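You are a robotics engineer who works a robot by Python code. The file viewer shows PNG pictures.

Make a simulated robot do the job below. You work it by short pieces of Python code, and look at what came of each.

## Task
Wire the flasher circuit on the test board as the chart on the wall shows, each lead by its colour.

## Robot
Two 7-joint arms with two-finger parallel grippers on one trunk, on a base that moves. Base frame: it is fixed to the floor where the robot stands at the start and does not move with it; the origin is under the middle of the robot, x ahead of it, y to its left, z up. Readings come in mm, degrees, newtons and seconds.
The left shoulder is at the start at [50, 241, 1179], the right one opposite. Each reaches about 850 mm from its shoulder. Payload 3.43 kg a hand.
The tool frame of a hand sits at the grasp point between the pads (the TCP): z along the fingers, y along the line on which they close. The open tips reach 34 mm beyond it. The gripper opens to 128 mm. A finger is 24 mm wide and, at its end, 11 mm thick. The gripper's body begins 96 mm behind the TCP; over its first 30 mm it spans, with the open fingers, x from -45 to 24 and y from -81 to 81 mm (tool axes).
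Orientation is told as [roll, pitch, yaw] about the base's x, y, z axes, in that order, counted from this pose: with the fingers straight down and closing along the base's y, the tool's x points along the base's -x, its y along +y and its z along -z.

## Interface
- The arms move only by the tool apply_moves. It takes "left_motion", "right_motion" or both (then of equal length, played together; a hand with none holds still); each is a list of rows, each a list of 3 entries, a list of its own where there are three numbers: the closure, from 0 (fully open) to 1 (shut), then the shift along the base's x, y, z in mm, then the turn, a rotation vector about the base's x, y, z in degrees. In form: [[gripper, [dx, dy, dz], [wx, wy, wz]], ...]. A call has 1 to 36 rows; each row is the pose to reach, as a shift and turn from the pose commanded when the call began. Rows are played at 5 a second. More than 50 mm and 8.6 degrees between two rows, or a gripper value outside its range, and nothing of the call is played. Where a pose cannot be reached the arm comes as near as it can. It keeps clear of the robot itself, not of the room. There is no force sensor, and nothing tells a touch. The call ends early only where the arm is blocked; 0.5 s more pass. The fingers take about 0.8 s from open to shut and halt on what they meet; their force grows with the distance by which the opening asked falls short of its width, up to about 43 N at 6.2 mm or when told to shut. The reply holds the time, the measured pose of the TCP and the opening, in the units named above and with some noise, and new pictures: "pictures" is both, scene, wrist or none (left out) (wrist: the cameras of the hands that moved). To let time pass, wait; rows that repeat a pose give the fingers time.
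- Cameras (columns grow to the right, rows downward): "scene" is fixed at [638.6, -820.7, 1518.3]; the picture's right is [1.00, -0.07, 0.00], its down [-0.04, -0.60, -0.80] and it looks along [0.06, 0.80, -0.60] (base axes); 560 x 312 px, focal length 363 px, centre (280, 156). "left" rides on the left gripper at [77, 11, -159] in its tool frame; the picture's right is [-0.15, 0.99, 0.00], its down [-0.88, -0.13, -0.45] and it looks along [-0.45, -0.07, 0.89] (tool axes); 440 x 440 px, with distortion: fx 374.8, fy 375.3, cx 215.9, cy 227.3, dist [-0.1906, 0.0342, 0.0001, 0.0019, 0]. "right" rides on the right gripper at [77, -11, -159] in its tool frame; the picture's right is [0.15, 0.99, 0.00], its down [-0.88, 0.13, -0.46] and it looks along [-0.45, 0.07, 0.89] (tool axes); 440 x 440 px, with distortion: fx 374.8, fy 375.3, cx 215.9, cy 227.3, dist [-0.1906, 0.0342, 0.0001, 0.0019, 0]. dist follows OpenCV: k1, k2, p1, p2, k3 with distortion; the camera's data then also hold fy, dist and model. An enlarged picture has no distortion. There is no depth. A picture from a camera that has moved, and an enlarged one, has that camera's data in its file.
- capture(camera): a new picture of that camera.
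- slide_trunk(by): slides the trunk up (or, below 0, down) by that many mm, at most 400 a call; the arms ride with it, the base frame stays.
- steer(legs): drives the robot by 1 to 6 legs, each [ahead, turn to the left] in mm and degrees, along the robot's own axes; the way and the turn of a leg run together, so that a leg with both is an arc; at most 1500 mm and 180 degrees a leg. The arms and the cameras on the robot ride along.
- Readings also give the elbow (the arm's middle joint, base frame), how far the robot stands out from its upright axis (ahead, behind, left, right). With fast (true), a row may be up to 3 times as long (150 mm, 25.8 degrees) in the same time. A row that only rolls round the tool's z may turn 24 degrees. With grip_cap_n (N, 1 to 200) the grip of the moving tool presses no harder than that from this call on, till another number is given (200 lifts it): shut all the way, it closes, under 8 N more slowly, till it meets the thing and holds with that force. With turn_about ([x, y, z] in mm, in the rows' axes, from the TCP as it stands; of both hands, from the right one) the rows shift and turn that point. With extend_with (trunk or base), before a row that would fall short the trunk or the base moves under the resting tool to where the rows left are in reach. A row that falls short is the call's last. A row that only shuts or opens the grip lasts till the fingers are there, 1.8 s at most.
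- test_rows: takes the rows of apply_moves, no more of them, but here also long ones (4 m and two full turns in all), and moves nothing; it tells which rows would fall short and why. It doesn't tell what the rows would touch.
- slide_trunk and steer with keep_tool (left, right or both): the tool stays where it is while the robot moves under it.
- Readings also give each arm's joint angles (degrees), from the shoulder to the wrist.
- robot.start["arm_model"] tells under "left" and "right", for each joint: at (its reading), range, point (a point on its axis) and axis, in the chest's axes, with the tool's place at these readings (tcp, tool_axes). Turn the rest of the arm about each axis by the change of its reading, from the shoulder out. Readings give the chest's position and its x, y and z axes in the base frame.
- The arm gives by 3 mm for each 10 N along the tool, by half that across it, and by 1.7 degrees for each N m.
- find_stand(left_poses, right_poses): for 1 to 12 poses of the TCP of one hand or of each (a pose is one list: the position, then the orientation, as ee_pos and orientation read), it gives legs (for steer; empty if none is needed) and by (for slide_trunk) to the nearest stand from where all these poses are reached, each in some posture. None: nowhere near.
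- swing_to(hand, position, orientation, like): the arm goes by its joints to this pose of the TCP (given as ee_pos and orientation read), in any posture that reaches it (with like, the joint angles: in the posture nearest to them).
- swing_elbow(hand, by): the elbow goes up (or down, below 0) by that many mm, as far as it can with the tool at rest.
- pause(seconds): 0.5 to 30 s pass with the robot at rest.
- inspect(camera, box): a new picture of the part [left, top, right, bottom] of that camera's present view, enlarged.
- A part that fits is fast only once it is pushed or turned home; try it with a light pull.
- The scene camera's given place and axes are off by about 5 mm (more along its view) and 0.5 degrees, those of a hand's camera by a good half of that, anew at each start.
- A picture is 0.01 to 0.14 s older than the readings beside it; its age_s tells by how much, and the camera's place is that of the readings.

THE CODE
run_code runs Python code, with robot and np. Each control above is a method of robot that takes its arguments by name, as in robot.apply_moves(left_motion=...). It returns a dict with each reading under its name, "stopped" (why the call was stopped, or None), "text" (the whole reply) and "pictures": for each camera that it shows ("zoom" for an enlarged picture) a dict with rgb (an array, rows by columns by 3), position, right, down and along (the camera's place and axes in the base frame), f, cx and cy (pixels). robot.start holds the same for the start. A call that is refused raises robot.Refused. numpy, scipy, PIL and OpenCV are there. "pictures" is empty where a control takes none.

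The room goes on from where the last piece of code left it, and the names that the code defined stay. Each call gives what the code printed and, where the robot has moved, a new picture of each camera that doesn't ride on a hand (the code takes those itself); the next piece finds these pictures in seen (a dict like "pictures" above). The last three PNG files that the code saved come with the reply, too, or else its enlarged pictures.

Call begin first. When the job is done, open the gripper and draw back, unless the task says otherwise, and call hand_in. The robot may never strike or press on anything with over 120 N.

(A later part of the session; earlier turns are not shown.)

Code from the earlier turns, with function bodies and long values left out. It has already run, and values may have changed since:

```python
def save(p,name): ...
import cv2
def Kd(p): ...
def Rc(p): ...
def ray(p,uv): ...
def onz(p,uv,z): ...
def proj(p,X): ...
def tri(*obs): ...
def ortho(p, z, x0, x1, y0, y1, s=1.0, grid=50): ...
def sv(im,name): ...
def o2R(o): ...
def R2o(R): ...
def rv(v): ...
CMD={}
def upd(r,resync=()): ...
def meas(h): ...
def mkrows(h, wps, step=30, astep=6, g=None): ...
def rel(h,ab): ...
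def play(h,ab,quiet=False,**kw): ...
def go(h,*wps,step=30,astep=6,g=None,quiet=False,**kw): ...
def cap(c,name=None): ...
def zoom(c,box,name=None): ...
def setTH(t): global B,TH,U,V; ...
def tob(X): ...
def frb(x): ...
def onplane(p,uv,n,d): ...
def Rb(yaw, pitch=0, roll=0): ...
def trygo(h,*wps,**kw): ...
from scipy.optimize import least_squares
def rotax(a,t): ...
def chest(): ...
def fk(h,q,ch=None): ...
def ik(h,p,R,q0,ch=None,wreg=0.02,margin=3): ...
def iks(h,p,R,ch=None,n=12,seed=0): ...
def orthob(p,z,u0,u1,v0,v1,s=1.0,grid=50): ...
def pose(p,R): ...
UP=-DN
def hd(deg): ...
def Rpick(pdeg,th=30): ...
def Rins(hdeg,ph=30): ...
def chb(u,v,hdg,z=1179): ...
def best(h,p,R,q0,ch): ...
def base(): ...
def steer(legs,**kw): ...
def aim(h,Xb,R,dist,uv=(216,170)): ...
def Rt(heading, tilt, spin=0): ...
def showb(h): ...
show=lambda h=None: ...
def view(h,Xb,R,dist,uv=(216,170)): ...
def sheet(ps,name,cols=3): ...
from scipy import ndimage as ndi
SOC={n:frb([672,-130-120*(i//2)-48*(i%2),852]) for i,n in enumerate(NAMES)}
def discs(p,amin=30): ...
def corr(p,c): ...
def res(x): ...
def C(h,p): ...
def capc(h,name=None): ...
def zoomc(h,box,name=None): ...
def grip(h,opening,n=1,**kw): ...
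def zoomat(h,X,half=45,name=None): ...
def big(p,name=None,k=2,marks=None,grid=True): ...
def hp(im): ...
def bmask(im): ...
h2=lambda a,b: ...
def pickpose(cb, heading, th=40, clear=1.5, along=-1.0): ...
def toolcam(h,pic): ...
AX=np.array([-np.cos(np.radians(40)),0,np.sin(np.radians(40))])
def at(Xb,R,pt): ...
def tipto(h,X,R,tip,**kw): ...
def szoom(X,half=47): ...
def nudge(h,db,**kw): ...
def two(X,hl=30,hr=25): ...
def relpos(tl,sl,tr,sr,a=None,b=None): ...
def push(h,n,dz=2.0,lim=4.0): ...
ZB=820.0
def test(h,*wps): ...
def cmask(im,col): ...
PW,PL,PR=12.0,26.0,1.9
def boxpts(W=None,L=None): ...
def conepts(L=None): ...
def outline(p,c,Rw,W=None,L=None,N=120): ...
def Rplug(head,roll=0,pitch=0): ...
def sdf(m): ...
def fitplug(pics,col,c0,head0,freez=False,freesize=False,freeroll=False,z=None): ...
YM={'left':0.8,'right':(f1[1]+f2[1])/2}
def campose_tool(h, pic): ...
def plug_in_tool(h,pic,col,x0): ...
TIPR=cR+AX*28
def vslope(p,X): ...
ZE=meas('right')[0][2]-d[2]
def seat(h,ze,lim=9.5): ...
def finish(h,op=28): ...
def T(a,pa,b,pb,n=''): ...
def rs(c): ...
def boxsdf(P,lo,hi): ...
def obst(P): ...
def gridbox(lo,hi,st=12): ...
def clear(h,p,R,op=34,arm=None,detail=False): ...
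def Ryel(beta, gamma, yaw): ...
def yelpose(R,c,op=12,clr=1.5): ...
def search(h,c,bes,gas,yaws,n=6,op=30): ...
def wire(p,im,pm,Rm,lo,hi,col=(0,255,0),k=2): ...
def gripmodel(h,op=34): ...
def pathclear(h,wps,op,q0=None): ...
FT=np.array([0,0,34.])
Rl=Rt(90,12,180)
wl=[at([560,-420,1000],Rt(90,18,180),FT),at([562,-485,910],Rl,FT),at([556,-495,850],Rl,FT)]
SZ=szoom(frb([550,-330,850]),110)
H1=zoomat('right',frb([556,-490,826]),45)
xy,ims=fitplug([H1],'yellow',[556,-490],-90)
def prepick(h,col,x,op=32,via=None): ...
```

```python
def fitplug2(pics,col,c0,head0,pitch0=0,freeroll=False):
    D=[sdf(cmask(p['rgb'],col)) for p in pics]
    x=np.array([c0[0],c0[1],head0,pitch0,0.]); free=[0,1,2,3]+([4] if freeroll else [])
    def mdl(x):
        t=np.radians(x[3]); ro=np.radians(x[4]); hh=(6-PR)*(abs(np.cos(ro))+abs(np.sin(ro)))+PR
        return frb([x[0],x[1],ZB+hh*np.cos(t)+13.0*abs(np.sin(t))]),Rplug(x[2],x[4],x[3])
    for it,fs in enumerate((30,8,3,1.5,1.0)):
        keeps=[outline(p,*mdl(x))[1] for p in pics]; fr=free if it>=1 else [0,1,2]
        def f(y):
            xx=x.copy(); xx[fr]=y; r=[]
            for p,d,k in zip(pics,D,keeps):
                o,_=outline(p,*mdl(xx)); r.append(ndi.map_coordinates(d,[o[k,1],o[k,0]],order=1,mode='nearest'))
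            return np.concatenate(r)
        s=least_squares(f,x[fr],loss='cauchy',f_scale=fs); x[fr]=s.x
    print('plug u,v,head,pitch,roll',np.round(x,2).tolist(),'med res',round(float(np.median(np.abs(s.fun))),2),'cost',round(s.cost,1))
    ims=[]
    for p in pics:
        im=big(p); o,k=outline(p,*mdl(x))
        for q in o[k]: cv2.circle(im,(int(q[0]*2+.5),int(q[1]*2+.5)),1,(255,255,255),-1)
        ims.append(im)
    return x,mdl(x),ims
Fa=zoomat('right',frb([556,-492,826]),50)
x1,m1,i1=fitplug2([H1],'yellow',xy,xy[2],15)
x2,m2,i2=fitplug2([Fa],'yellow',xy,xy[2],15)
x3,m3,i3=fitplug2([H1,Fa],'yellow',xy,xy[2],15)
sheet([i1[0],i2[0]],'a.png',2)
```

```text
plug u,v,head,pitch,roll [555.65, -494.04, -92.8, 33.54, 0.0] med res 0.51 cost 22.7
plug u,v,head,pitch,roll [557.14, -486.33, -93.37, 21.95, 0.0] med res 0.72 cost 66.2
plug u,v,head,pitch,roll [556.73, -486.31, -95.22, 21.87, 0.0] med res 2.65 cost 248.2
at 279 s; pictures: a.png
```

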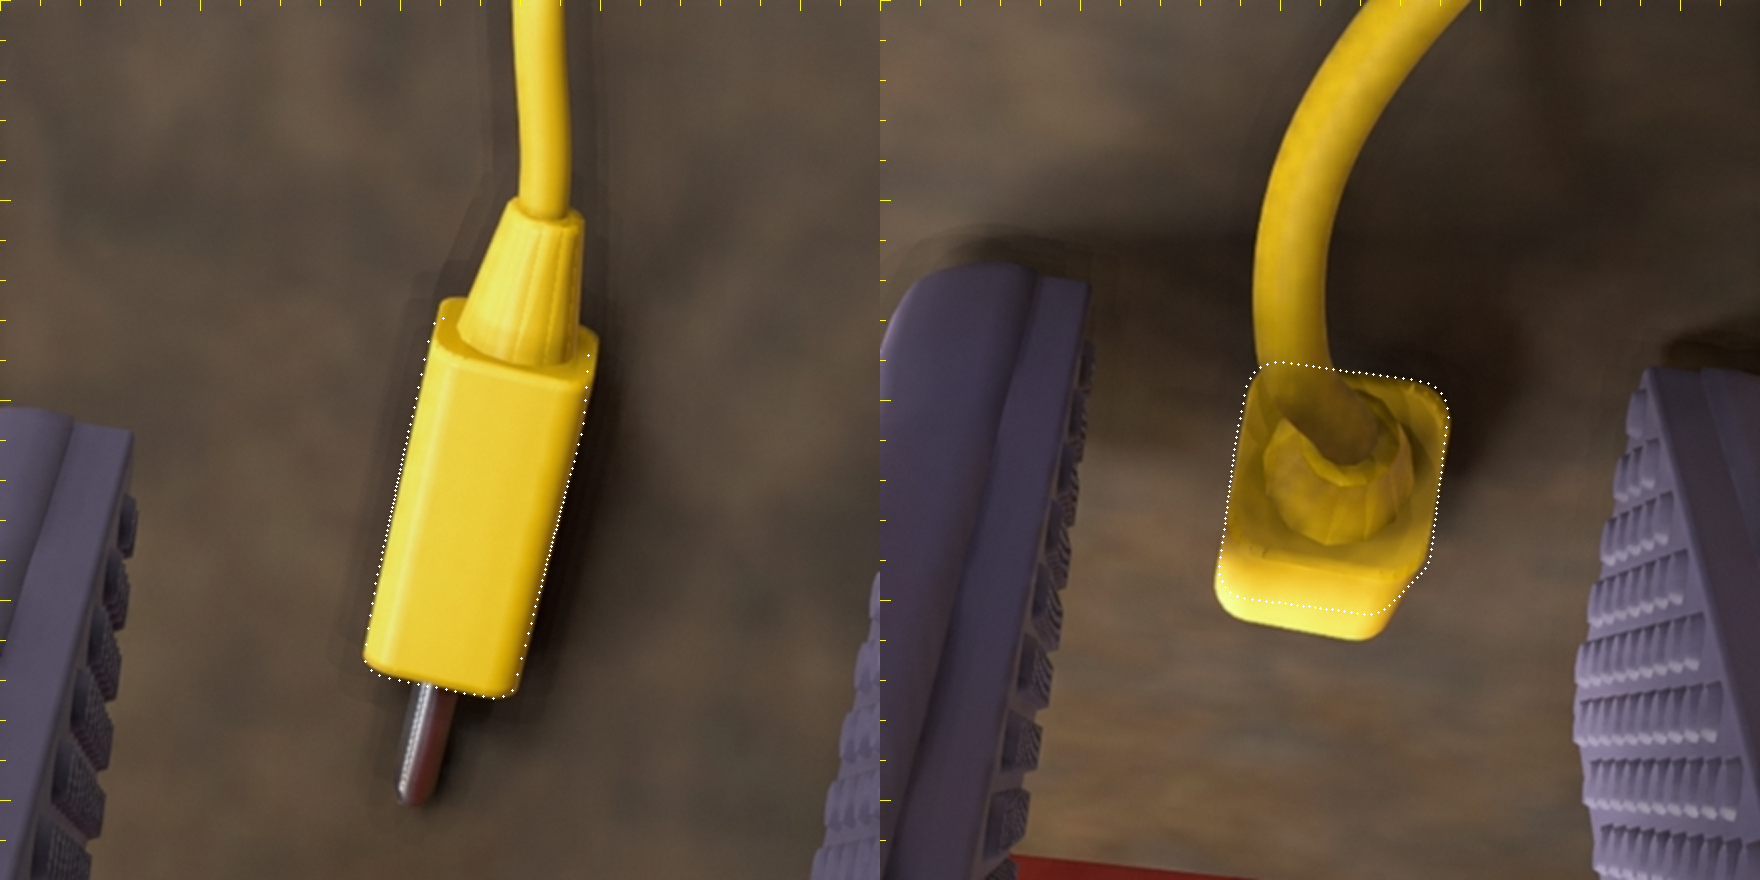

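```python
a=T(H1,(508,378),Fa,(440,570),'rear top'); b=T(H1,(440,686),Fa,(417,634),'front top'); c_=T(H1,(547,212),Fa,(470,440),'relief end')
d_=b-a; print('len',np.linalg.norm(d_),'pitch',np.degrees(np.arcsin(-d_[2]/np.linalg.norm(d_))),'head',np.degrees(np.arctan2(d_[1],d_[0])))
big(szoom(frb([556,-480,835]),24),'a.png');
```

```text
rear top [ 556.8 -483.6  836.8] [0.4 0.4]
front top [ 555.5 -507.9  829.5] [0.3 0.3]
relief end [ 558.  -471.6  834.6] [0.4 0.4]
len 25.46069475414379 pitch 16.880954121761462 head -93.21554147599653
at 279 s; pictures: a.png
```

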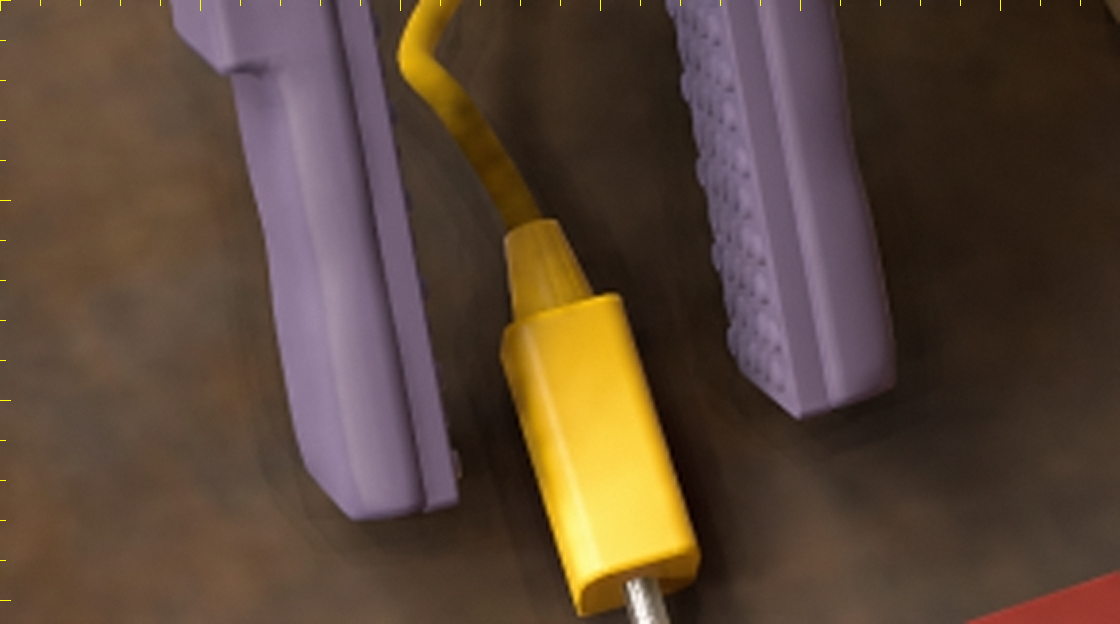

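```python
cw=frb([556.5,-493.6,828.3]); Rp=Rpick(-93.2,23); cR=np.array([0,YM['right'],35.6])
p,R=CMD['right']
go('right',(p+UP*12,R),(cw-Rp@cR+UP*10,Rp),(cw-Rp@cR,Rp),step=6,astep=5)
Fb=zoomat('right',cw,50)
def drawplug(p,c,Rw,im=None):
    im=big(p) if im is None else im; o,k=outline(p,c,Rw)
    for q in o: cv2.circle(im,(int(q[0]*2+.5),int(q[1]*2+.5)),1,(255,255,255),-1)
    return im
sheet([drawplug(Fb,cw,Rplug(-93.2,0,17)),big(szoom(cw,24))],'a.png',2)
```

```text
right bench [ 556.1 -480.4  860.6] z-axis [-0.024, -0.388, -0.921] open 32.3 err [-0.4 -0.8 -0.5] q [  93.   21. -113.   81.  -94.   89.  -27.] elbow [ 393. -615. 1185.]
at 281 s; pictures: scene
```

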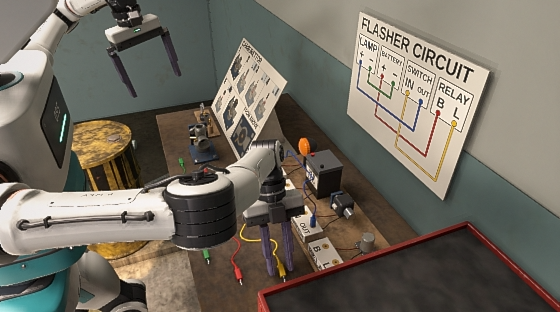

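View /workdir/runs/start0/a.png

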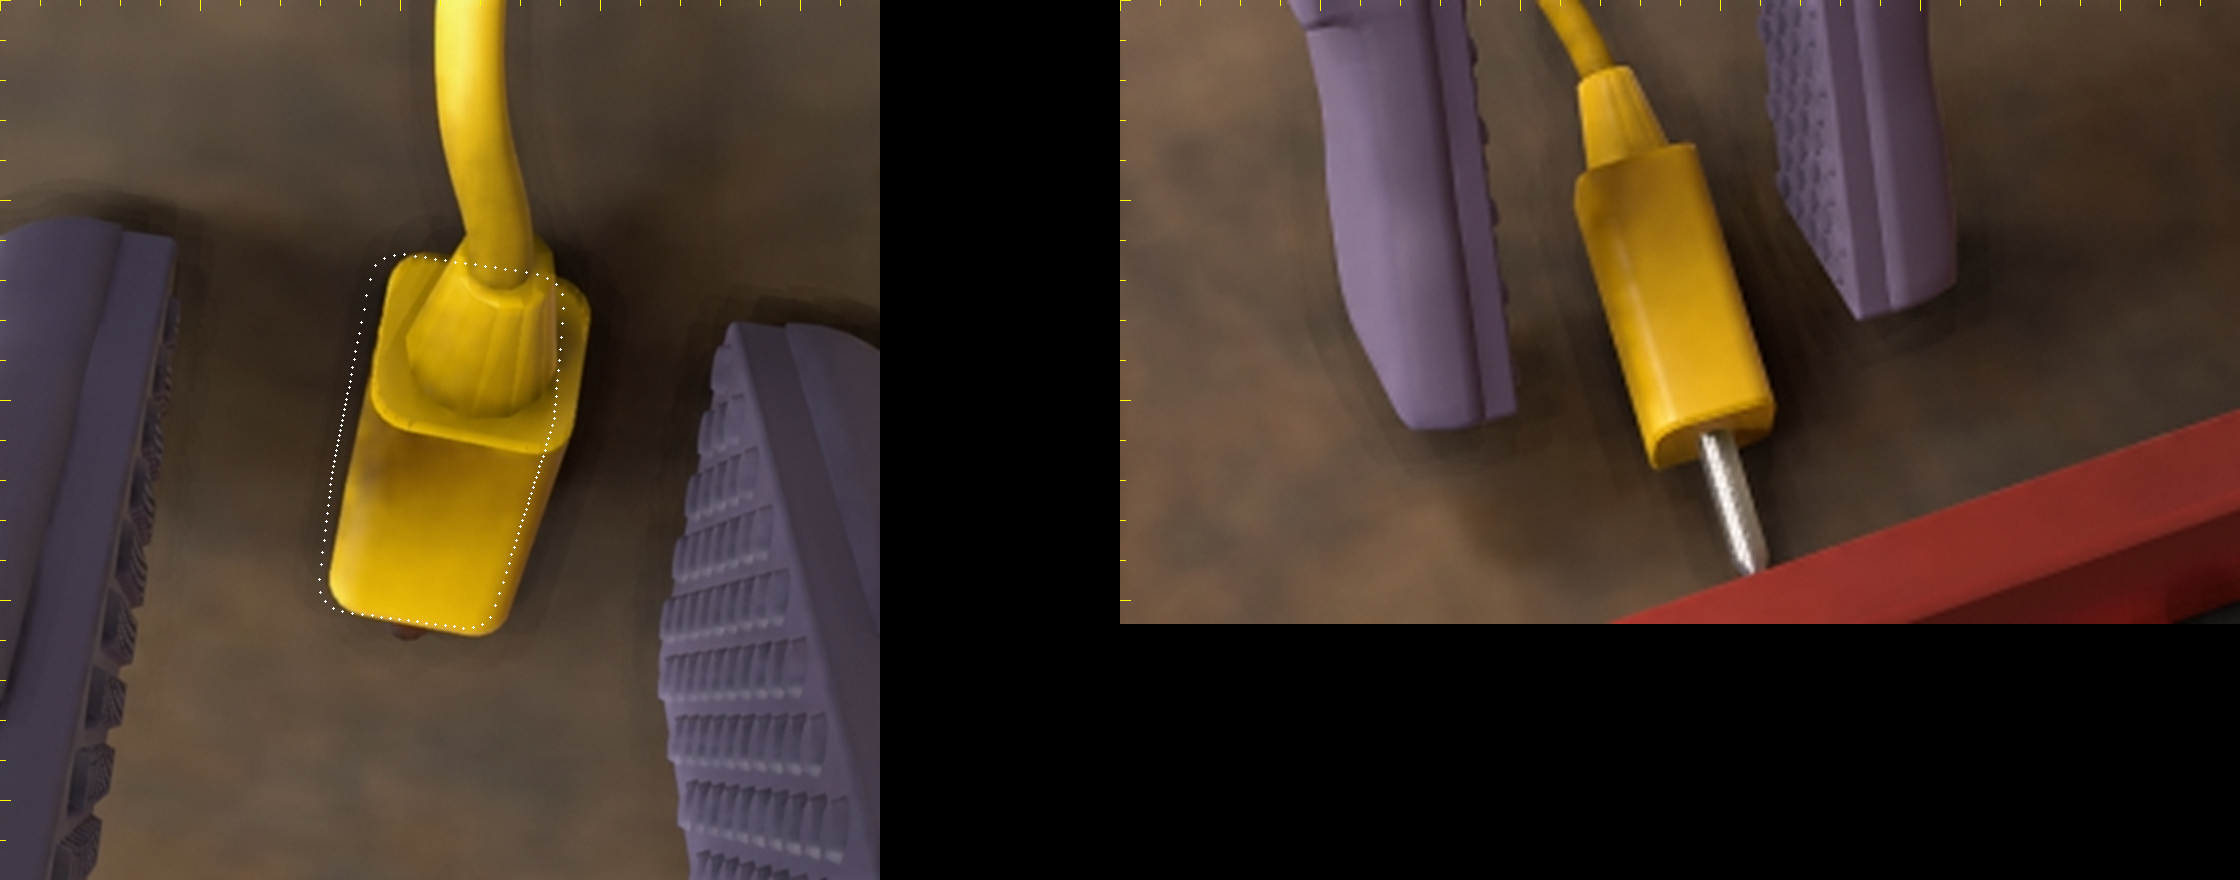

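```python
grip('right',0)
TIPR=cR+AX*28
Ri=Rins(-20,40)
w=[at([556,-490,855],Rp,cR),at([560,-470,900],Rpick(-90,25),cR),at([575,-470,910],Rt(-50,25,90),cR),at([595,-490,915],Rt(-20,38,180),cR),at([625,-520,920],Ri,cR)]
pathclear('right',w,12)
trygo('right',*w,step=12,astep=6)
def observe(h,X,heading,via=True,dist=430,tilt=45):
    sg=1 if h=='right' else -1
    Rs=Rt(heading,tilt,0); ps=aim(h,tob(X)+[0,0,8],Rs,dist,(216,150)); b=tob(ps); print('observer at',b)
    wl=[(frb([b[0]-70,b[1]-sg*60,b[2]+40]),Rt(sg*10,25,sg*170)),(frb([b[0]-45,b[1]-sg*50,b[2]+30]),Rt(sg*50,40,sg*240)),(frb([b[0]-25,b[1]-sg*30,b[2]+20]),Rt(heading-sg*4,45,sg*310)),(ps,Rs)]
    if not via: wl=wl[-1:]
    pathclear(h,wl,128)
    for x_ in wl:
        if not trygo(h,x_,astep=8,quiet=True): return False
    show(h); return True
observe('left',SOC['RL'],-76)
tipto('right',SOC['RL']+UP*14,Ri,TIPR,step=10)
D1,E1=two(SOC['RL']+UP*14,30,30)
```

```text
right bench [ 556.1 -480.4  860.5] z-axis [-0.024, -0.388, -0.921] open 10.3 err [-0.4 -0.8 -0.6] q [  93.   21. -113.   81.  -94.   89.  -27.] elbow [ 393. -615. 1185.]
{'board': (52, [556.0, -478.0, 874.0]), 'blocks': (52, [556.0, -478.0, 874.0]), 'cab': (78, [600.0, -510.0, 943.0])} q [  92.   44. -109.  119. -147.   84.  106.] e 0.0
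right bench [ 599.9 -508.7  942.6] z-axis [0.719, -0.263, -0.643] open 10.3 err [-0.1  1.4 -0.3] q [  92.   43. -110.  118. -148.   83.  106.] elbow [ 339. -721. 1182.]
observer at [ 620.9 -334.7 1022.3]
{'batt': (54, [621.0, -335.0, 1022.0])} q [ 95.  22. -96.  78. -64.  46. 151.] e 0.0
left bench [ 620.9 -334.2 1021.9] z-axis [0.168, -0.684, -0.71] open 128.1 err [-0.1  0.4 -0.4] q [ 95.  22. -96.  78. -64.  47. 151.] elbow [ 393.   63. 1201.]
right bench [ 639.4 -525.9  924.9] z-axis [0.719, -0.262, -0.644] open 10.3 err [-1.   0.2  0.3] q [  92.   43. -111.  109. -148.   76.  103.] elbow [ 340. -716. 1175.]
at 298 s; pictures: scene, a.png
```

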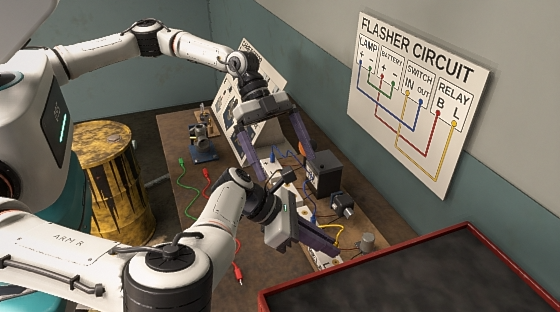

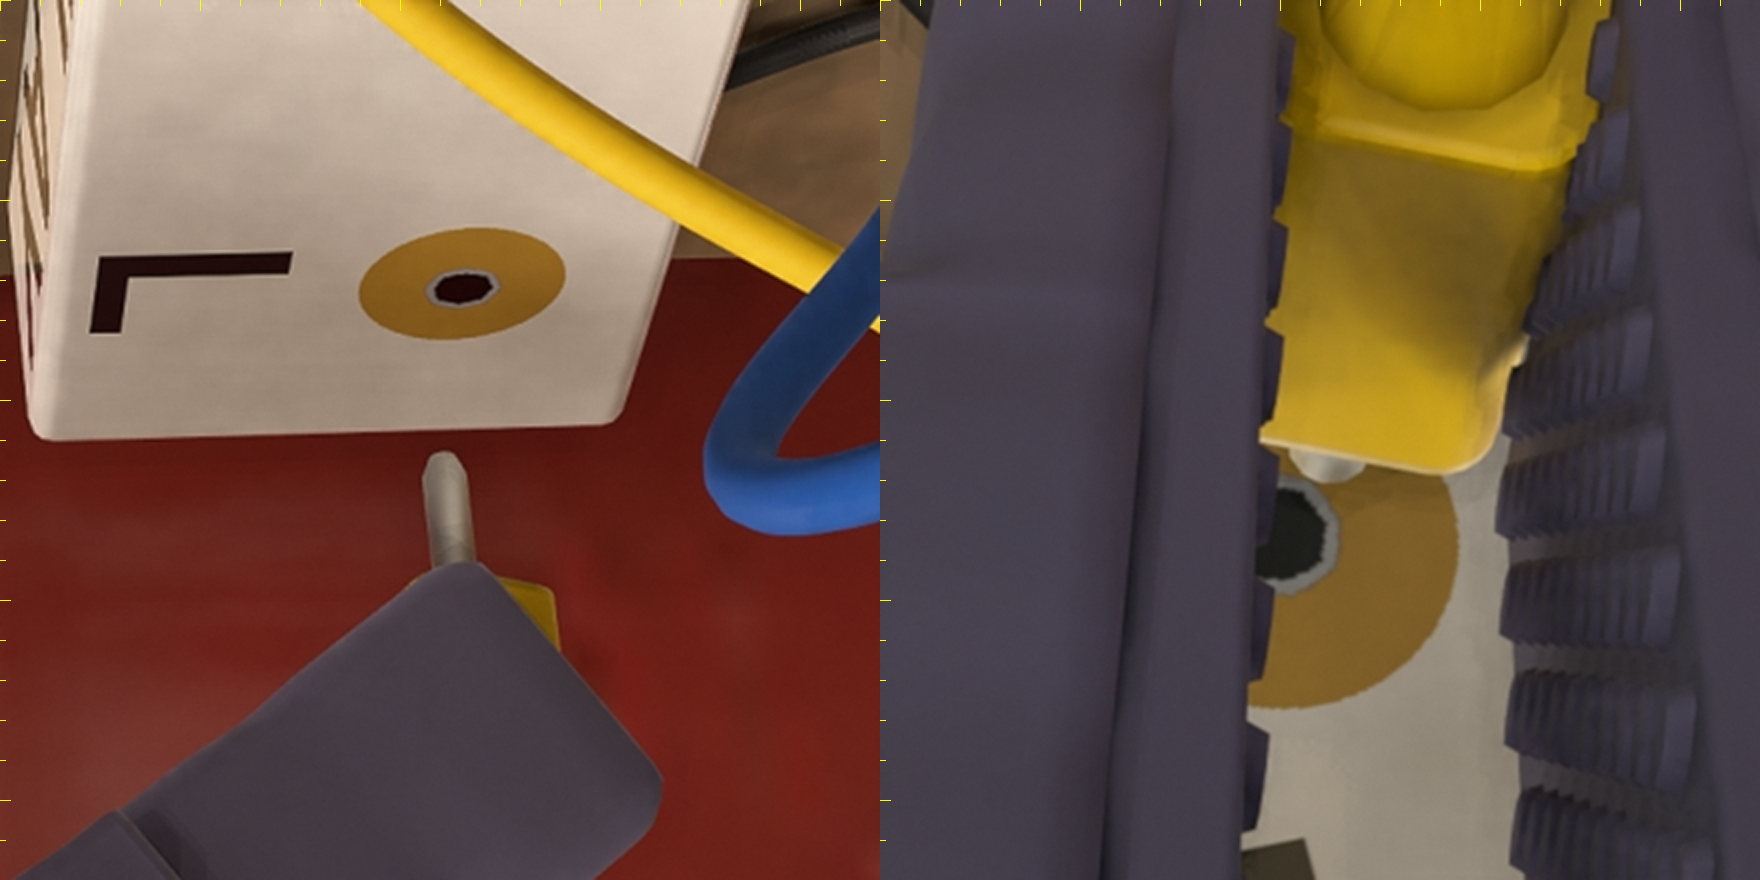

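```python
d=relpos((443,452),(463,288),(449,462),(395,536))
print('vertical slope',vslope(D1,SOC['RL']+UP*14))
def turnabout(h,Rnew,tip):
    p,R=CMD[h]; return go(h,(p+R@tip-Rnew@tip,Rnew),quiet=True)
Ri=Rins(-20,41.5); turnabout('right',Ri,TIPR)
nudge('right',[-d[0],-d[1],-d[2]+3.5])
D1,E1=two(SOC['RL']+UP*8,25,30)
```

```text
tip [ 663.8 -535.7  875.6] [1. 1.] soc [ 666.9 -535.7  861.1] [1. 1.] rel [-3.18, -0.03, 14.54]
vertical slope 0.12670009541435187
right bench [ 644.7 -526.3  913.5] z-axis [0.702, -0.257, -0.664] open 10.3 err [-0.2  0.5 -0.7] q [  91.   42. -112.  106. -147.   74.  102.] elbow [ 346. -711. 1175.]
at 300 s; pictures: scene, a.png
```

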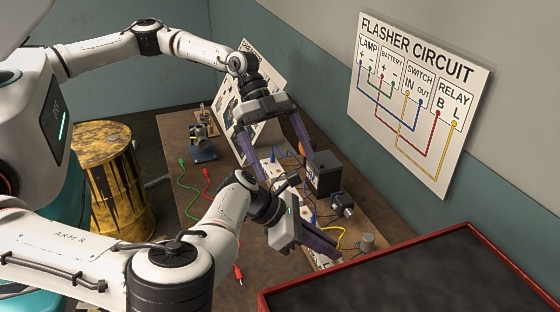

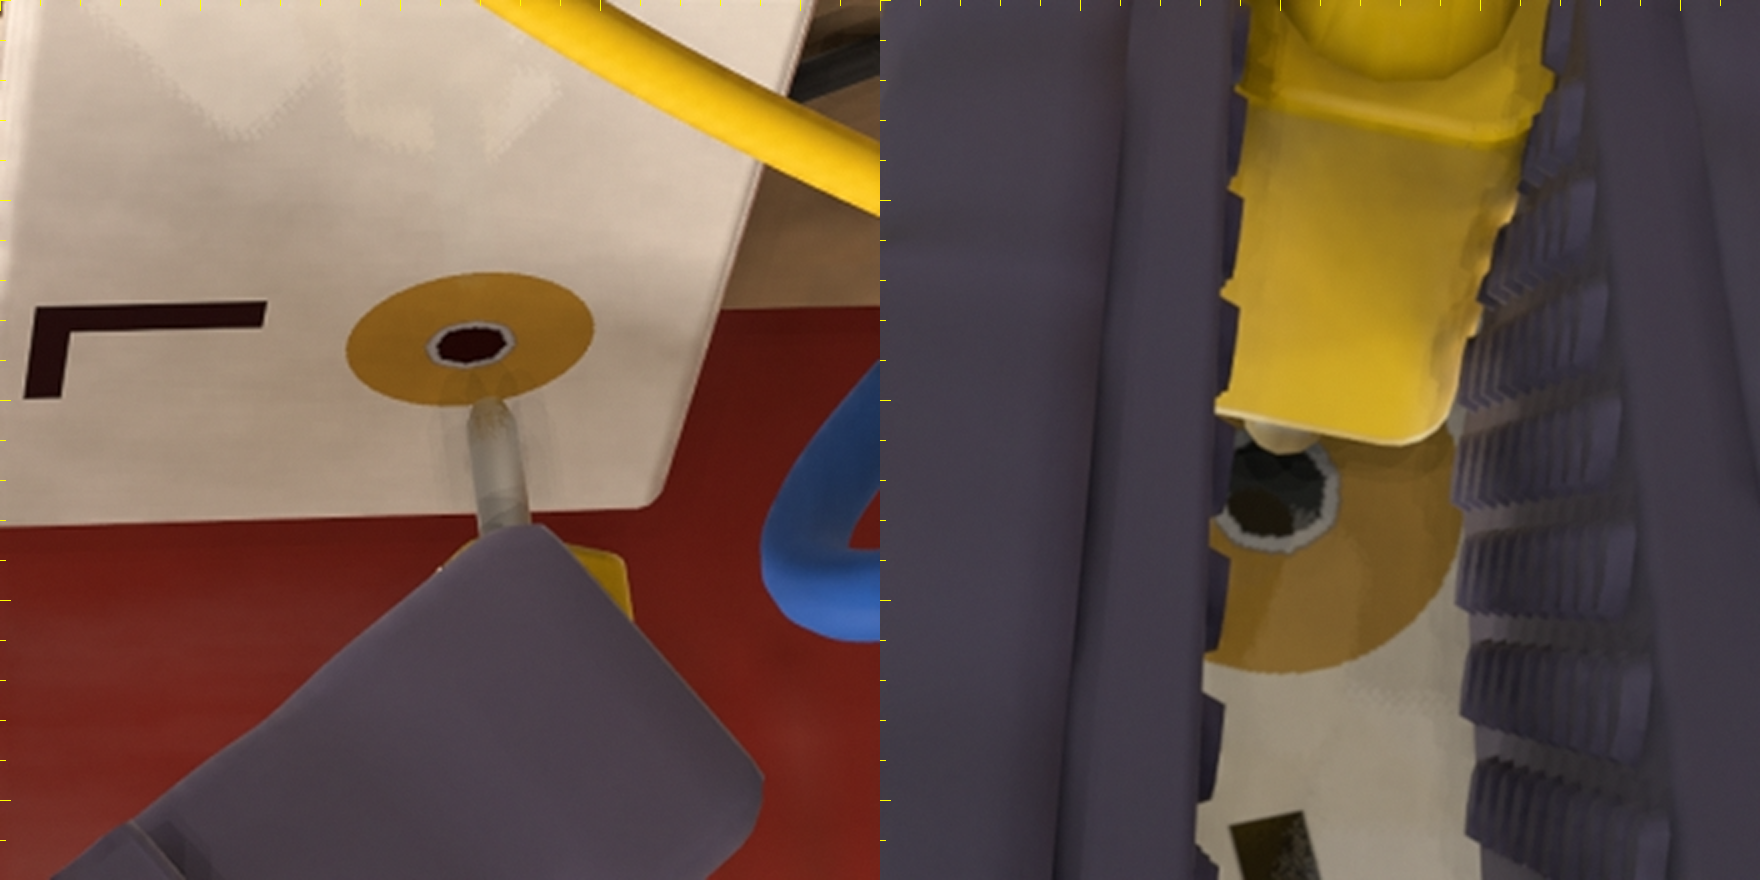

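```python
def enter(h,d,X):
    global ZE,D1,E1
    ZE=meas(h)[0][2]-d[2]
    nudge(h,[-d[0],-d[1],-d[2]+0.8],quiet=True)
    push(h,3,dz=2,lim=3.5); print('depth',ZE-meas(h)[0][2])
    D1,E1=two(X+UP*8,28,28)
d=relpos((489,397),(471,344),(401,430),(394,490))
enter('right',d,SOC['RL'])
```

```text
tip [ 667.9 -535.4  865.3] [0.7 0.7] soc [ 667.  -535.3  861.4] [0.8 0.8] rel [0.89, -0.12, 3.97]
cmd z 909.1 meas 908.4 err [ 0.3  0.2 -0.7] rot [-0.2  0.1  0.1] open 10.3
cmd z 907.1 meas 907.1 err [ 1.7 -0.5  0. ] rot [-0.2  0.1 -0.1] open 10.3
cmd z 905.1 meas 905.7 err [-0.5 -0.6  0.6] rot [-0.4 -0.2 -0. ] open 10.3
depth 3.8312074881665694
at 302 s; pictures: scene, a.png
```

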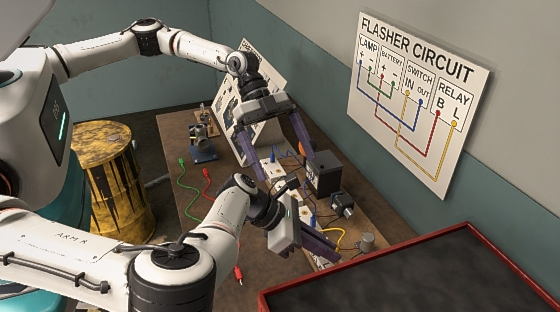

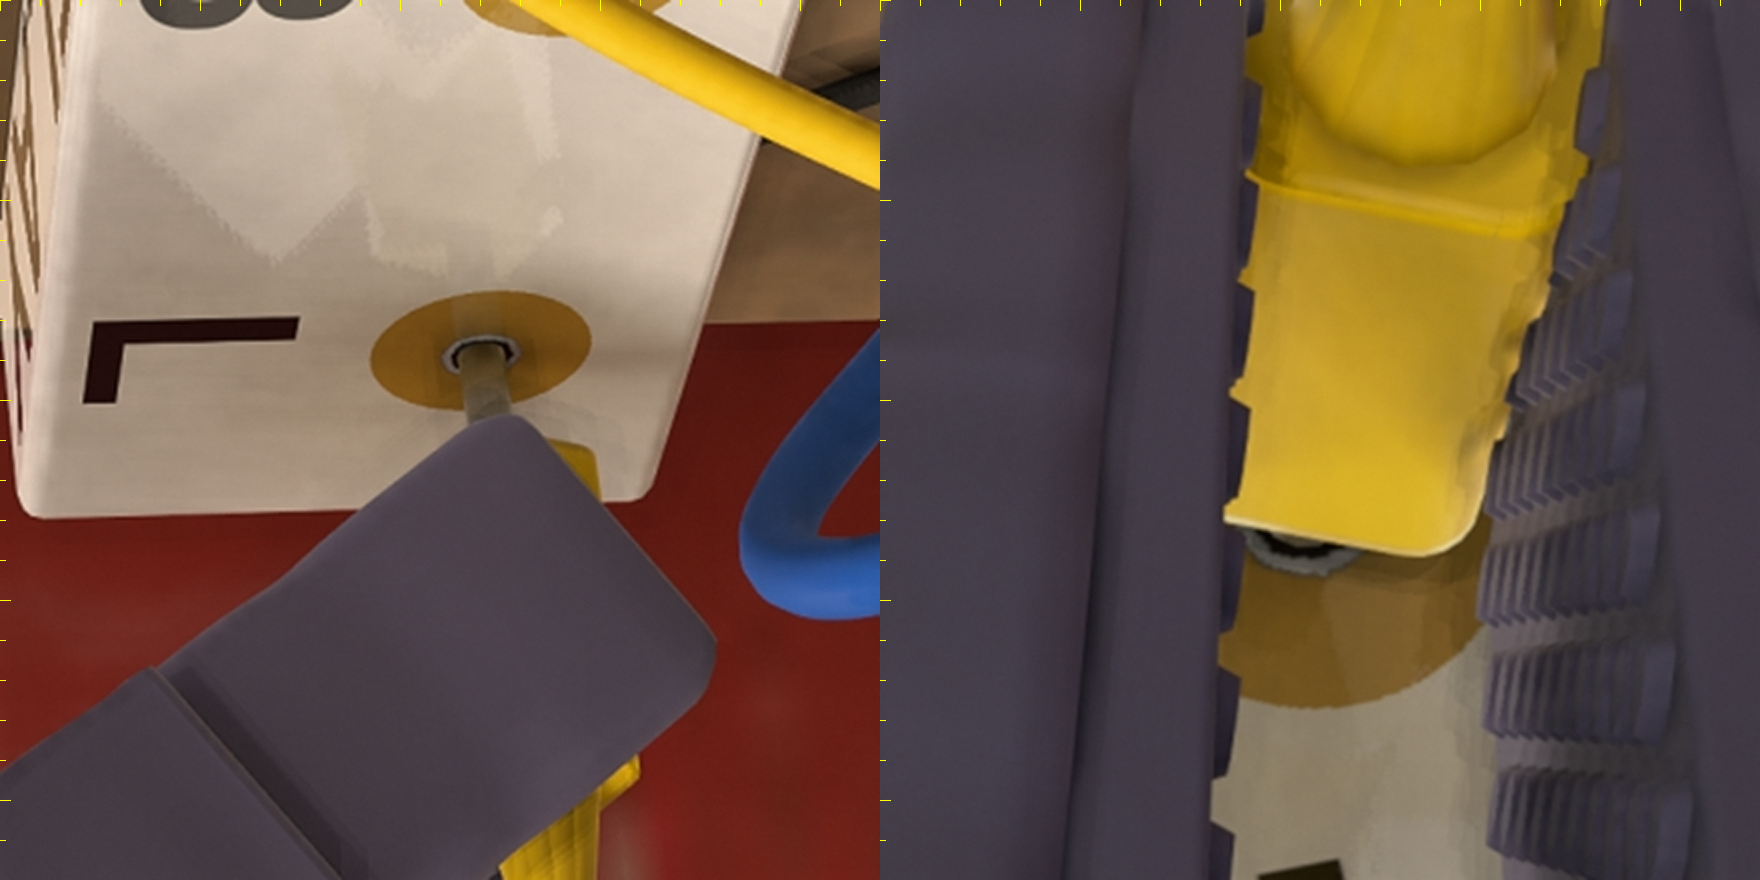

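```python
seat('right',ZE)
finish('right')
D1,E1=two(SOC['RL']+UP*15,25,37)
G1=capc('right'); G2=capc('left'); sheet([big(G1),big(G2)],'b.png',2)
```

```text
depth 4.0 lag 1.9 [0.6 0.1] | depth 7.1 lag 0.3 [1.3 0.6] | depth 7.6 lag 1.3 [1.3 0.6] | depth 7.1 lag 3.3 [-1.4 -0.1] | depth 8.7 lag 3.2 [-0.8  0. ] | depth 9.2 lag 4.2 [-0.   0.6] | depth 9.7 lag 5.2 [-0.2  0.5] | depth 9.9 lag 6.5 [-0.7  0.9] | depth 14.4 lag 3.5 [ 1.3 -0.4] | depth 14.3 lag 5.1 [-0.4 -0.9] | depth 14.3 lag 6.6 [-0.5 -0.8] | 
pull 2 mm: tool rose 0.1
right bench [ 611.9 -514.7  925.1] z-axis [0.704, -0.258, -0.661] open 28.5 err [-0.4  0.4  0.1] q [  92.   43. -111.  114. -146.   79.  105.] elbow [ 340. -720. 1183.]
at 311 s; pictures: scene, a.png, b.png
```

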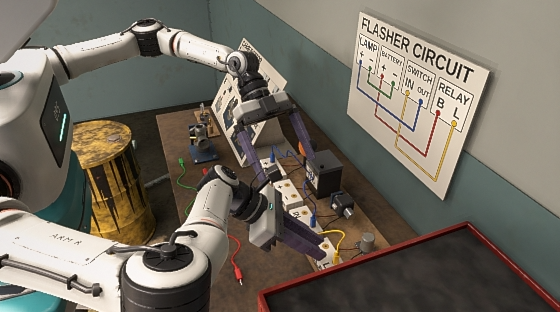

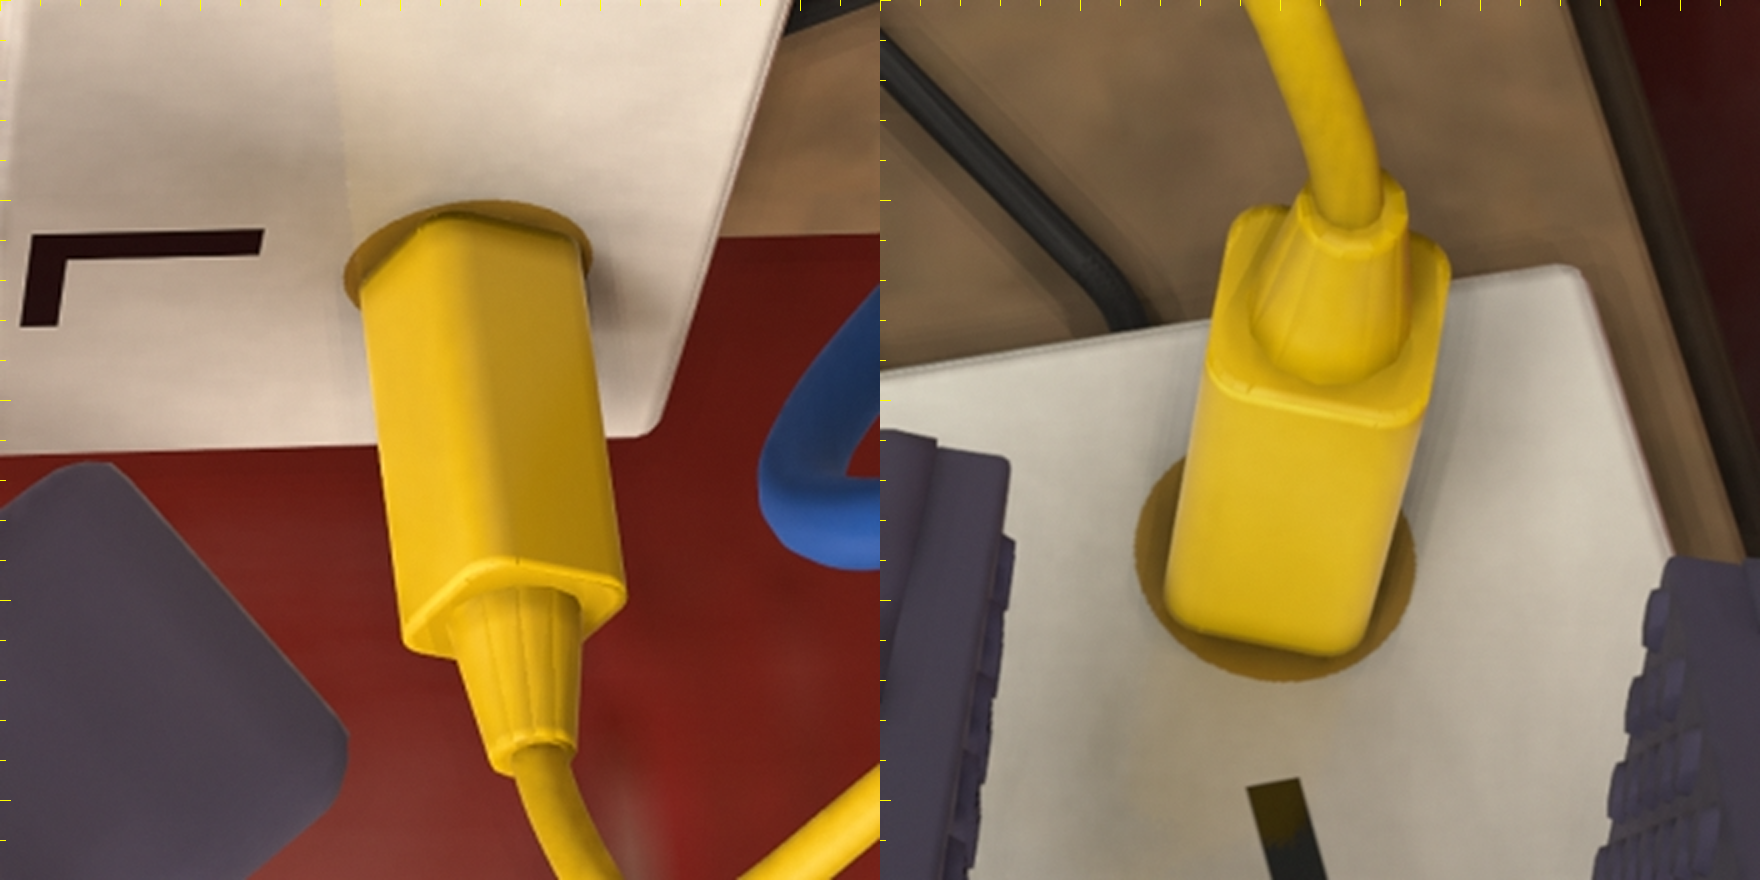

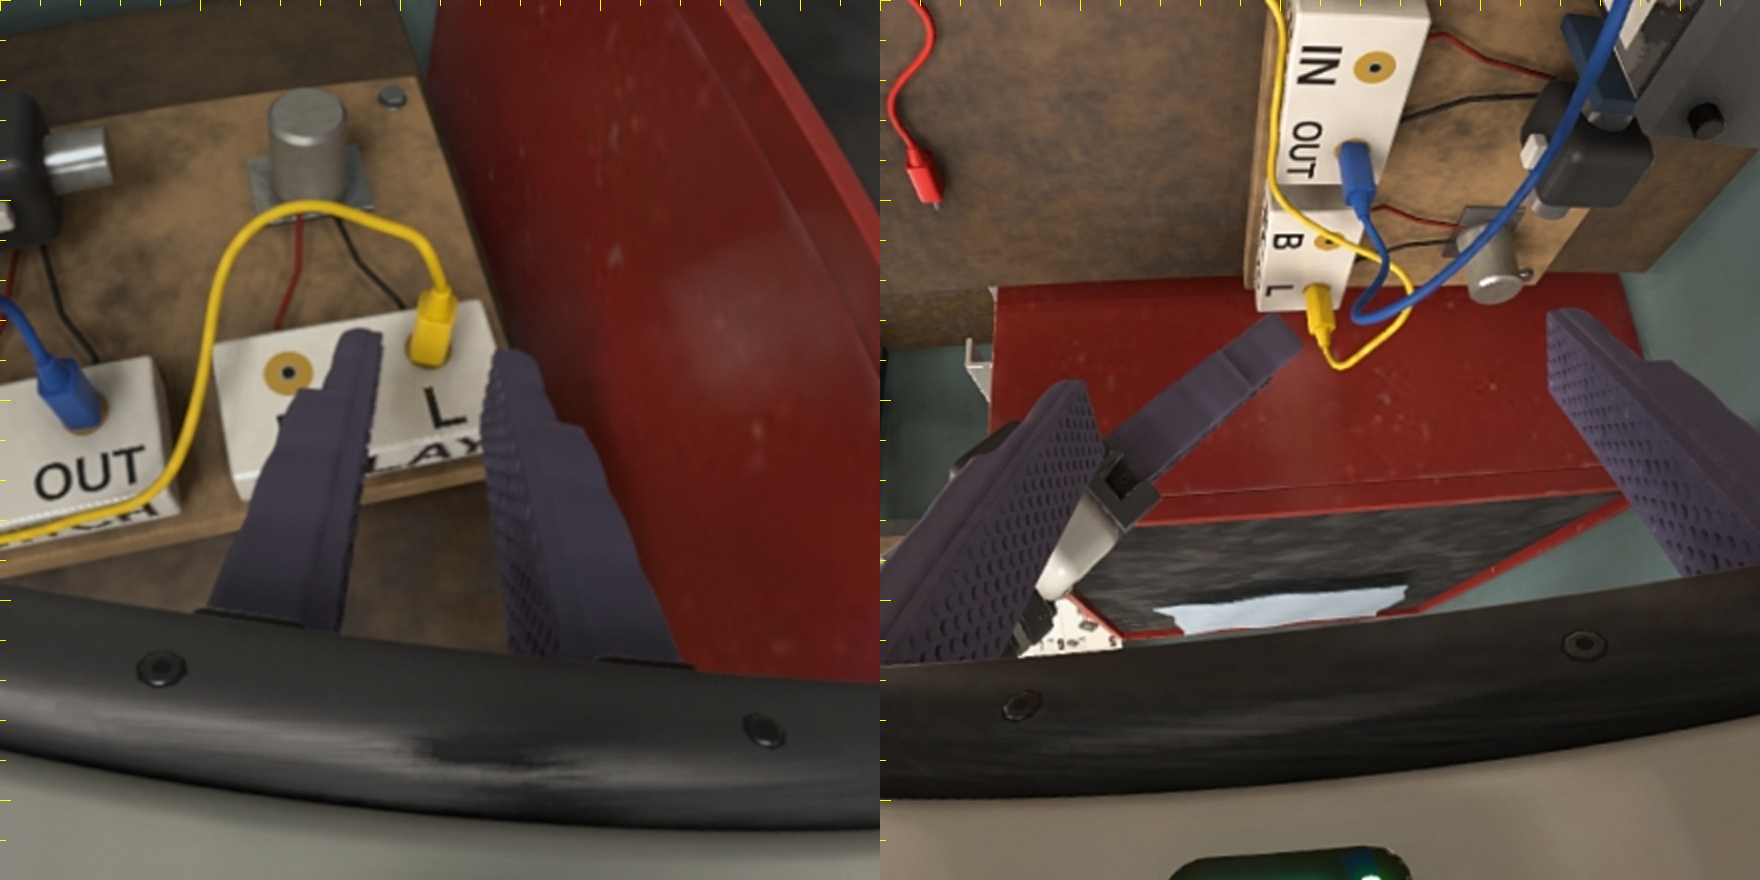

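```python
p,R=CMD['right']; go('right',(p+frb([-60,10,70]),R),step=20,quiet=True)
grip('right',128,quiet=True)
trygo('left',(frb([570,-170,1060]),Rt(-70,35,-330)),astep=8)
trygo('right',(frb([500,-500,1030]),Rt(-10,20,100)),(frb([480,-470,1040]),Rt(-85,12,0)),astep=8)
G1=capc('right'); G2=capc('left'); sheet([big(G1),big(G2)],'b.png',2)
```

```text
left bench [ 570.9 -168.6 1058.8] z-axis [0.196, -0.539, -0.819] open 128.1 err [ 0.4  1.6 -1.2] q [103.  47. -94.  98. -68.  62. 128.] elbow [ 319.  177. 1227.]
right bench [ 479.5 -469.1 1039.3] z-axis [0.018, -0.211, -0.977] open 128.0 err [-0.7  0.7 -0.7] q [ 116.   36. -105.  106.  -75.   96.  -29.] elbow [ 339. -686. 1290.]
at 319 s; pictures: scene, b.png
```

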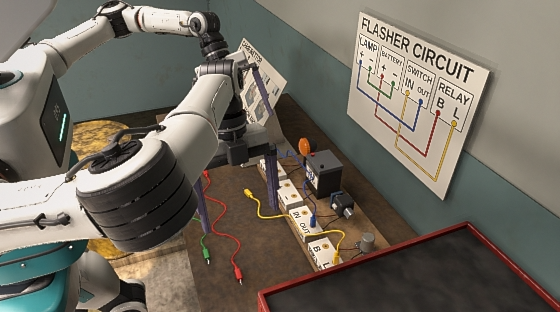

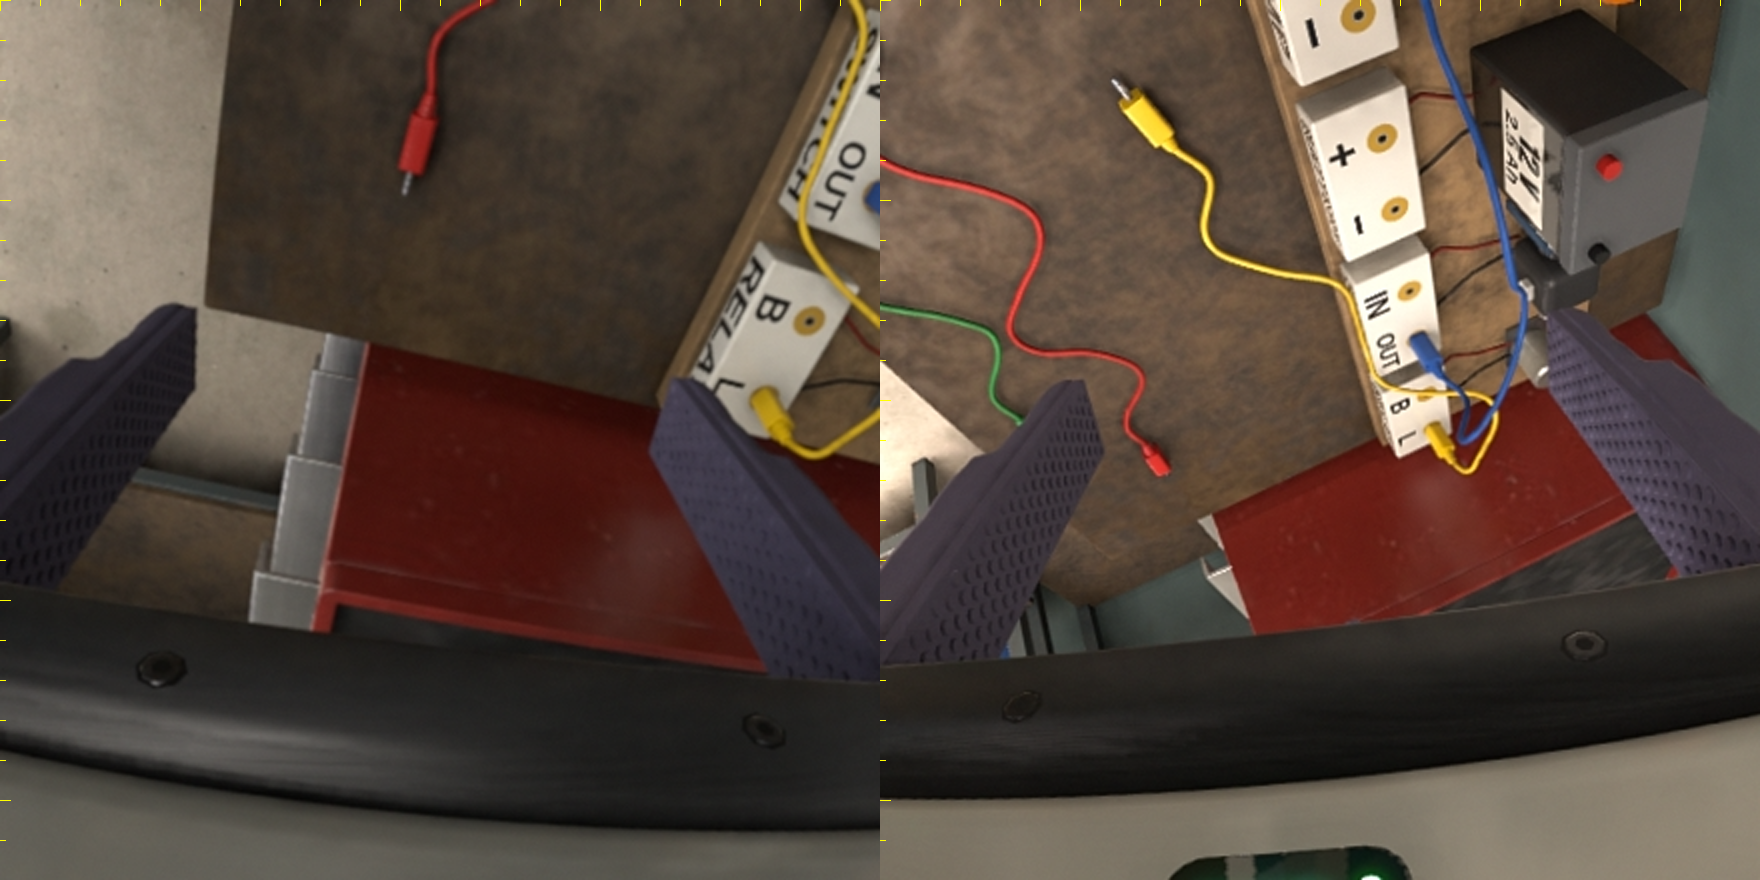

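```python
c0=tob(onz(G2,h2(268,120),826)); c1=tob(onz(G2,h2(233,80),826)); h0=np.degrees(np.arctan2(*(c1-c0)[[1,0]])); print(c0,h0)
for hdg in (-25,-15,-5,5):
    R=Rins(hdg,40); p=SOC['IN']-UP*14-R@TIPR; mg,q,e=best('left',p,R,[98,18,-122,100,-140,80,100],None); print(hdg,round(mg),q.round())
trygo('right',(frb([460,-590,1080]),Rt(-10,15,90)),astep=8)
for x_ in [(frb([540,-150,1070]),Rt(-45,30,-235)),(frb([540,-170,1060]),Rt(0,15,-110)),(frb([c0[0]+5,c0[1]-15,1010]),Rt(h0,12,0))]:
    if not trygo('left',x_,astep=8): break
H1=zoomat('left',frb(c0),35)
xy,m,ims=fitplug2([H1],'yellow',c0,h0,0,freeroll=True); xy,ims2=fitplug([H1],'yellow',c0,h0)
sheet([ims2[0],big(capc('left'))],'a.png',2)
```

```text
[ 565.8 -216.2  826. ] 104.28793898997817
-25 18 [  90.    7. -114.   88. -146.   48.   89.]
-15 20 [  91.    1. -115.   85. -144.   58.   97.]
-5 18 [  90.   -5. -115.   80. -141.   66.  102.]
5 12 [  88.  -11. -113.   72. -138.   74.  106.]
right bench [ 459.8 -588.2 1078.7] z-axis [0.255, -0.042, -0.966] open 128.0 err [-0.7  1.6 -1.3] q [ 125.   69. -103.  122.  -82.   93.  -28.] elbow [ 207. -803. 1248.]
left bench [ 541.2 -150.1 1069.6] z-axis [0.349, -0.356, -0.867] open 128.1 err [ 1.1  0.3 -0.4] q [107.  51. -93. 113. -85.  67.  74.] elbow [ 303.  190. 1240.]
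left bench [ 540.6 -169.8 1060.5] z-axis [0.258, 0.001, -0.966] open 128.1 err [0.5 0.4 0.5] q [111.  31. -97. 102. -85.  86.   0.] elbow [ 360.  108. 1279.]
left bench [ 570.2 -229.9 1009.7] z-axis [-0.05, 0.198, -0.979] open 128.1 err [-0.9  1.1 -0.3] q [ 103.    4. -101.   63.  -78.   99.  -19.] elbow [ 403.  -37. 1248.]
plug u,v,head,pitch,roll [562.87, -213.64, 104.63, -5.54, 6.35] med res 0.24 cost 6.9
plug u,v,head,z,W,L,roll [562.7, -212.96, 106.61, 826.0, 11.7, 26.6, 0.0] med res 2.07
at 327 s; pictures: scene, a.png
```

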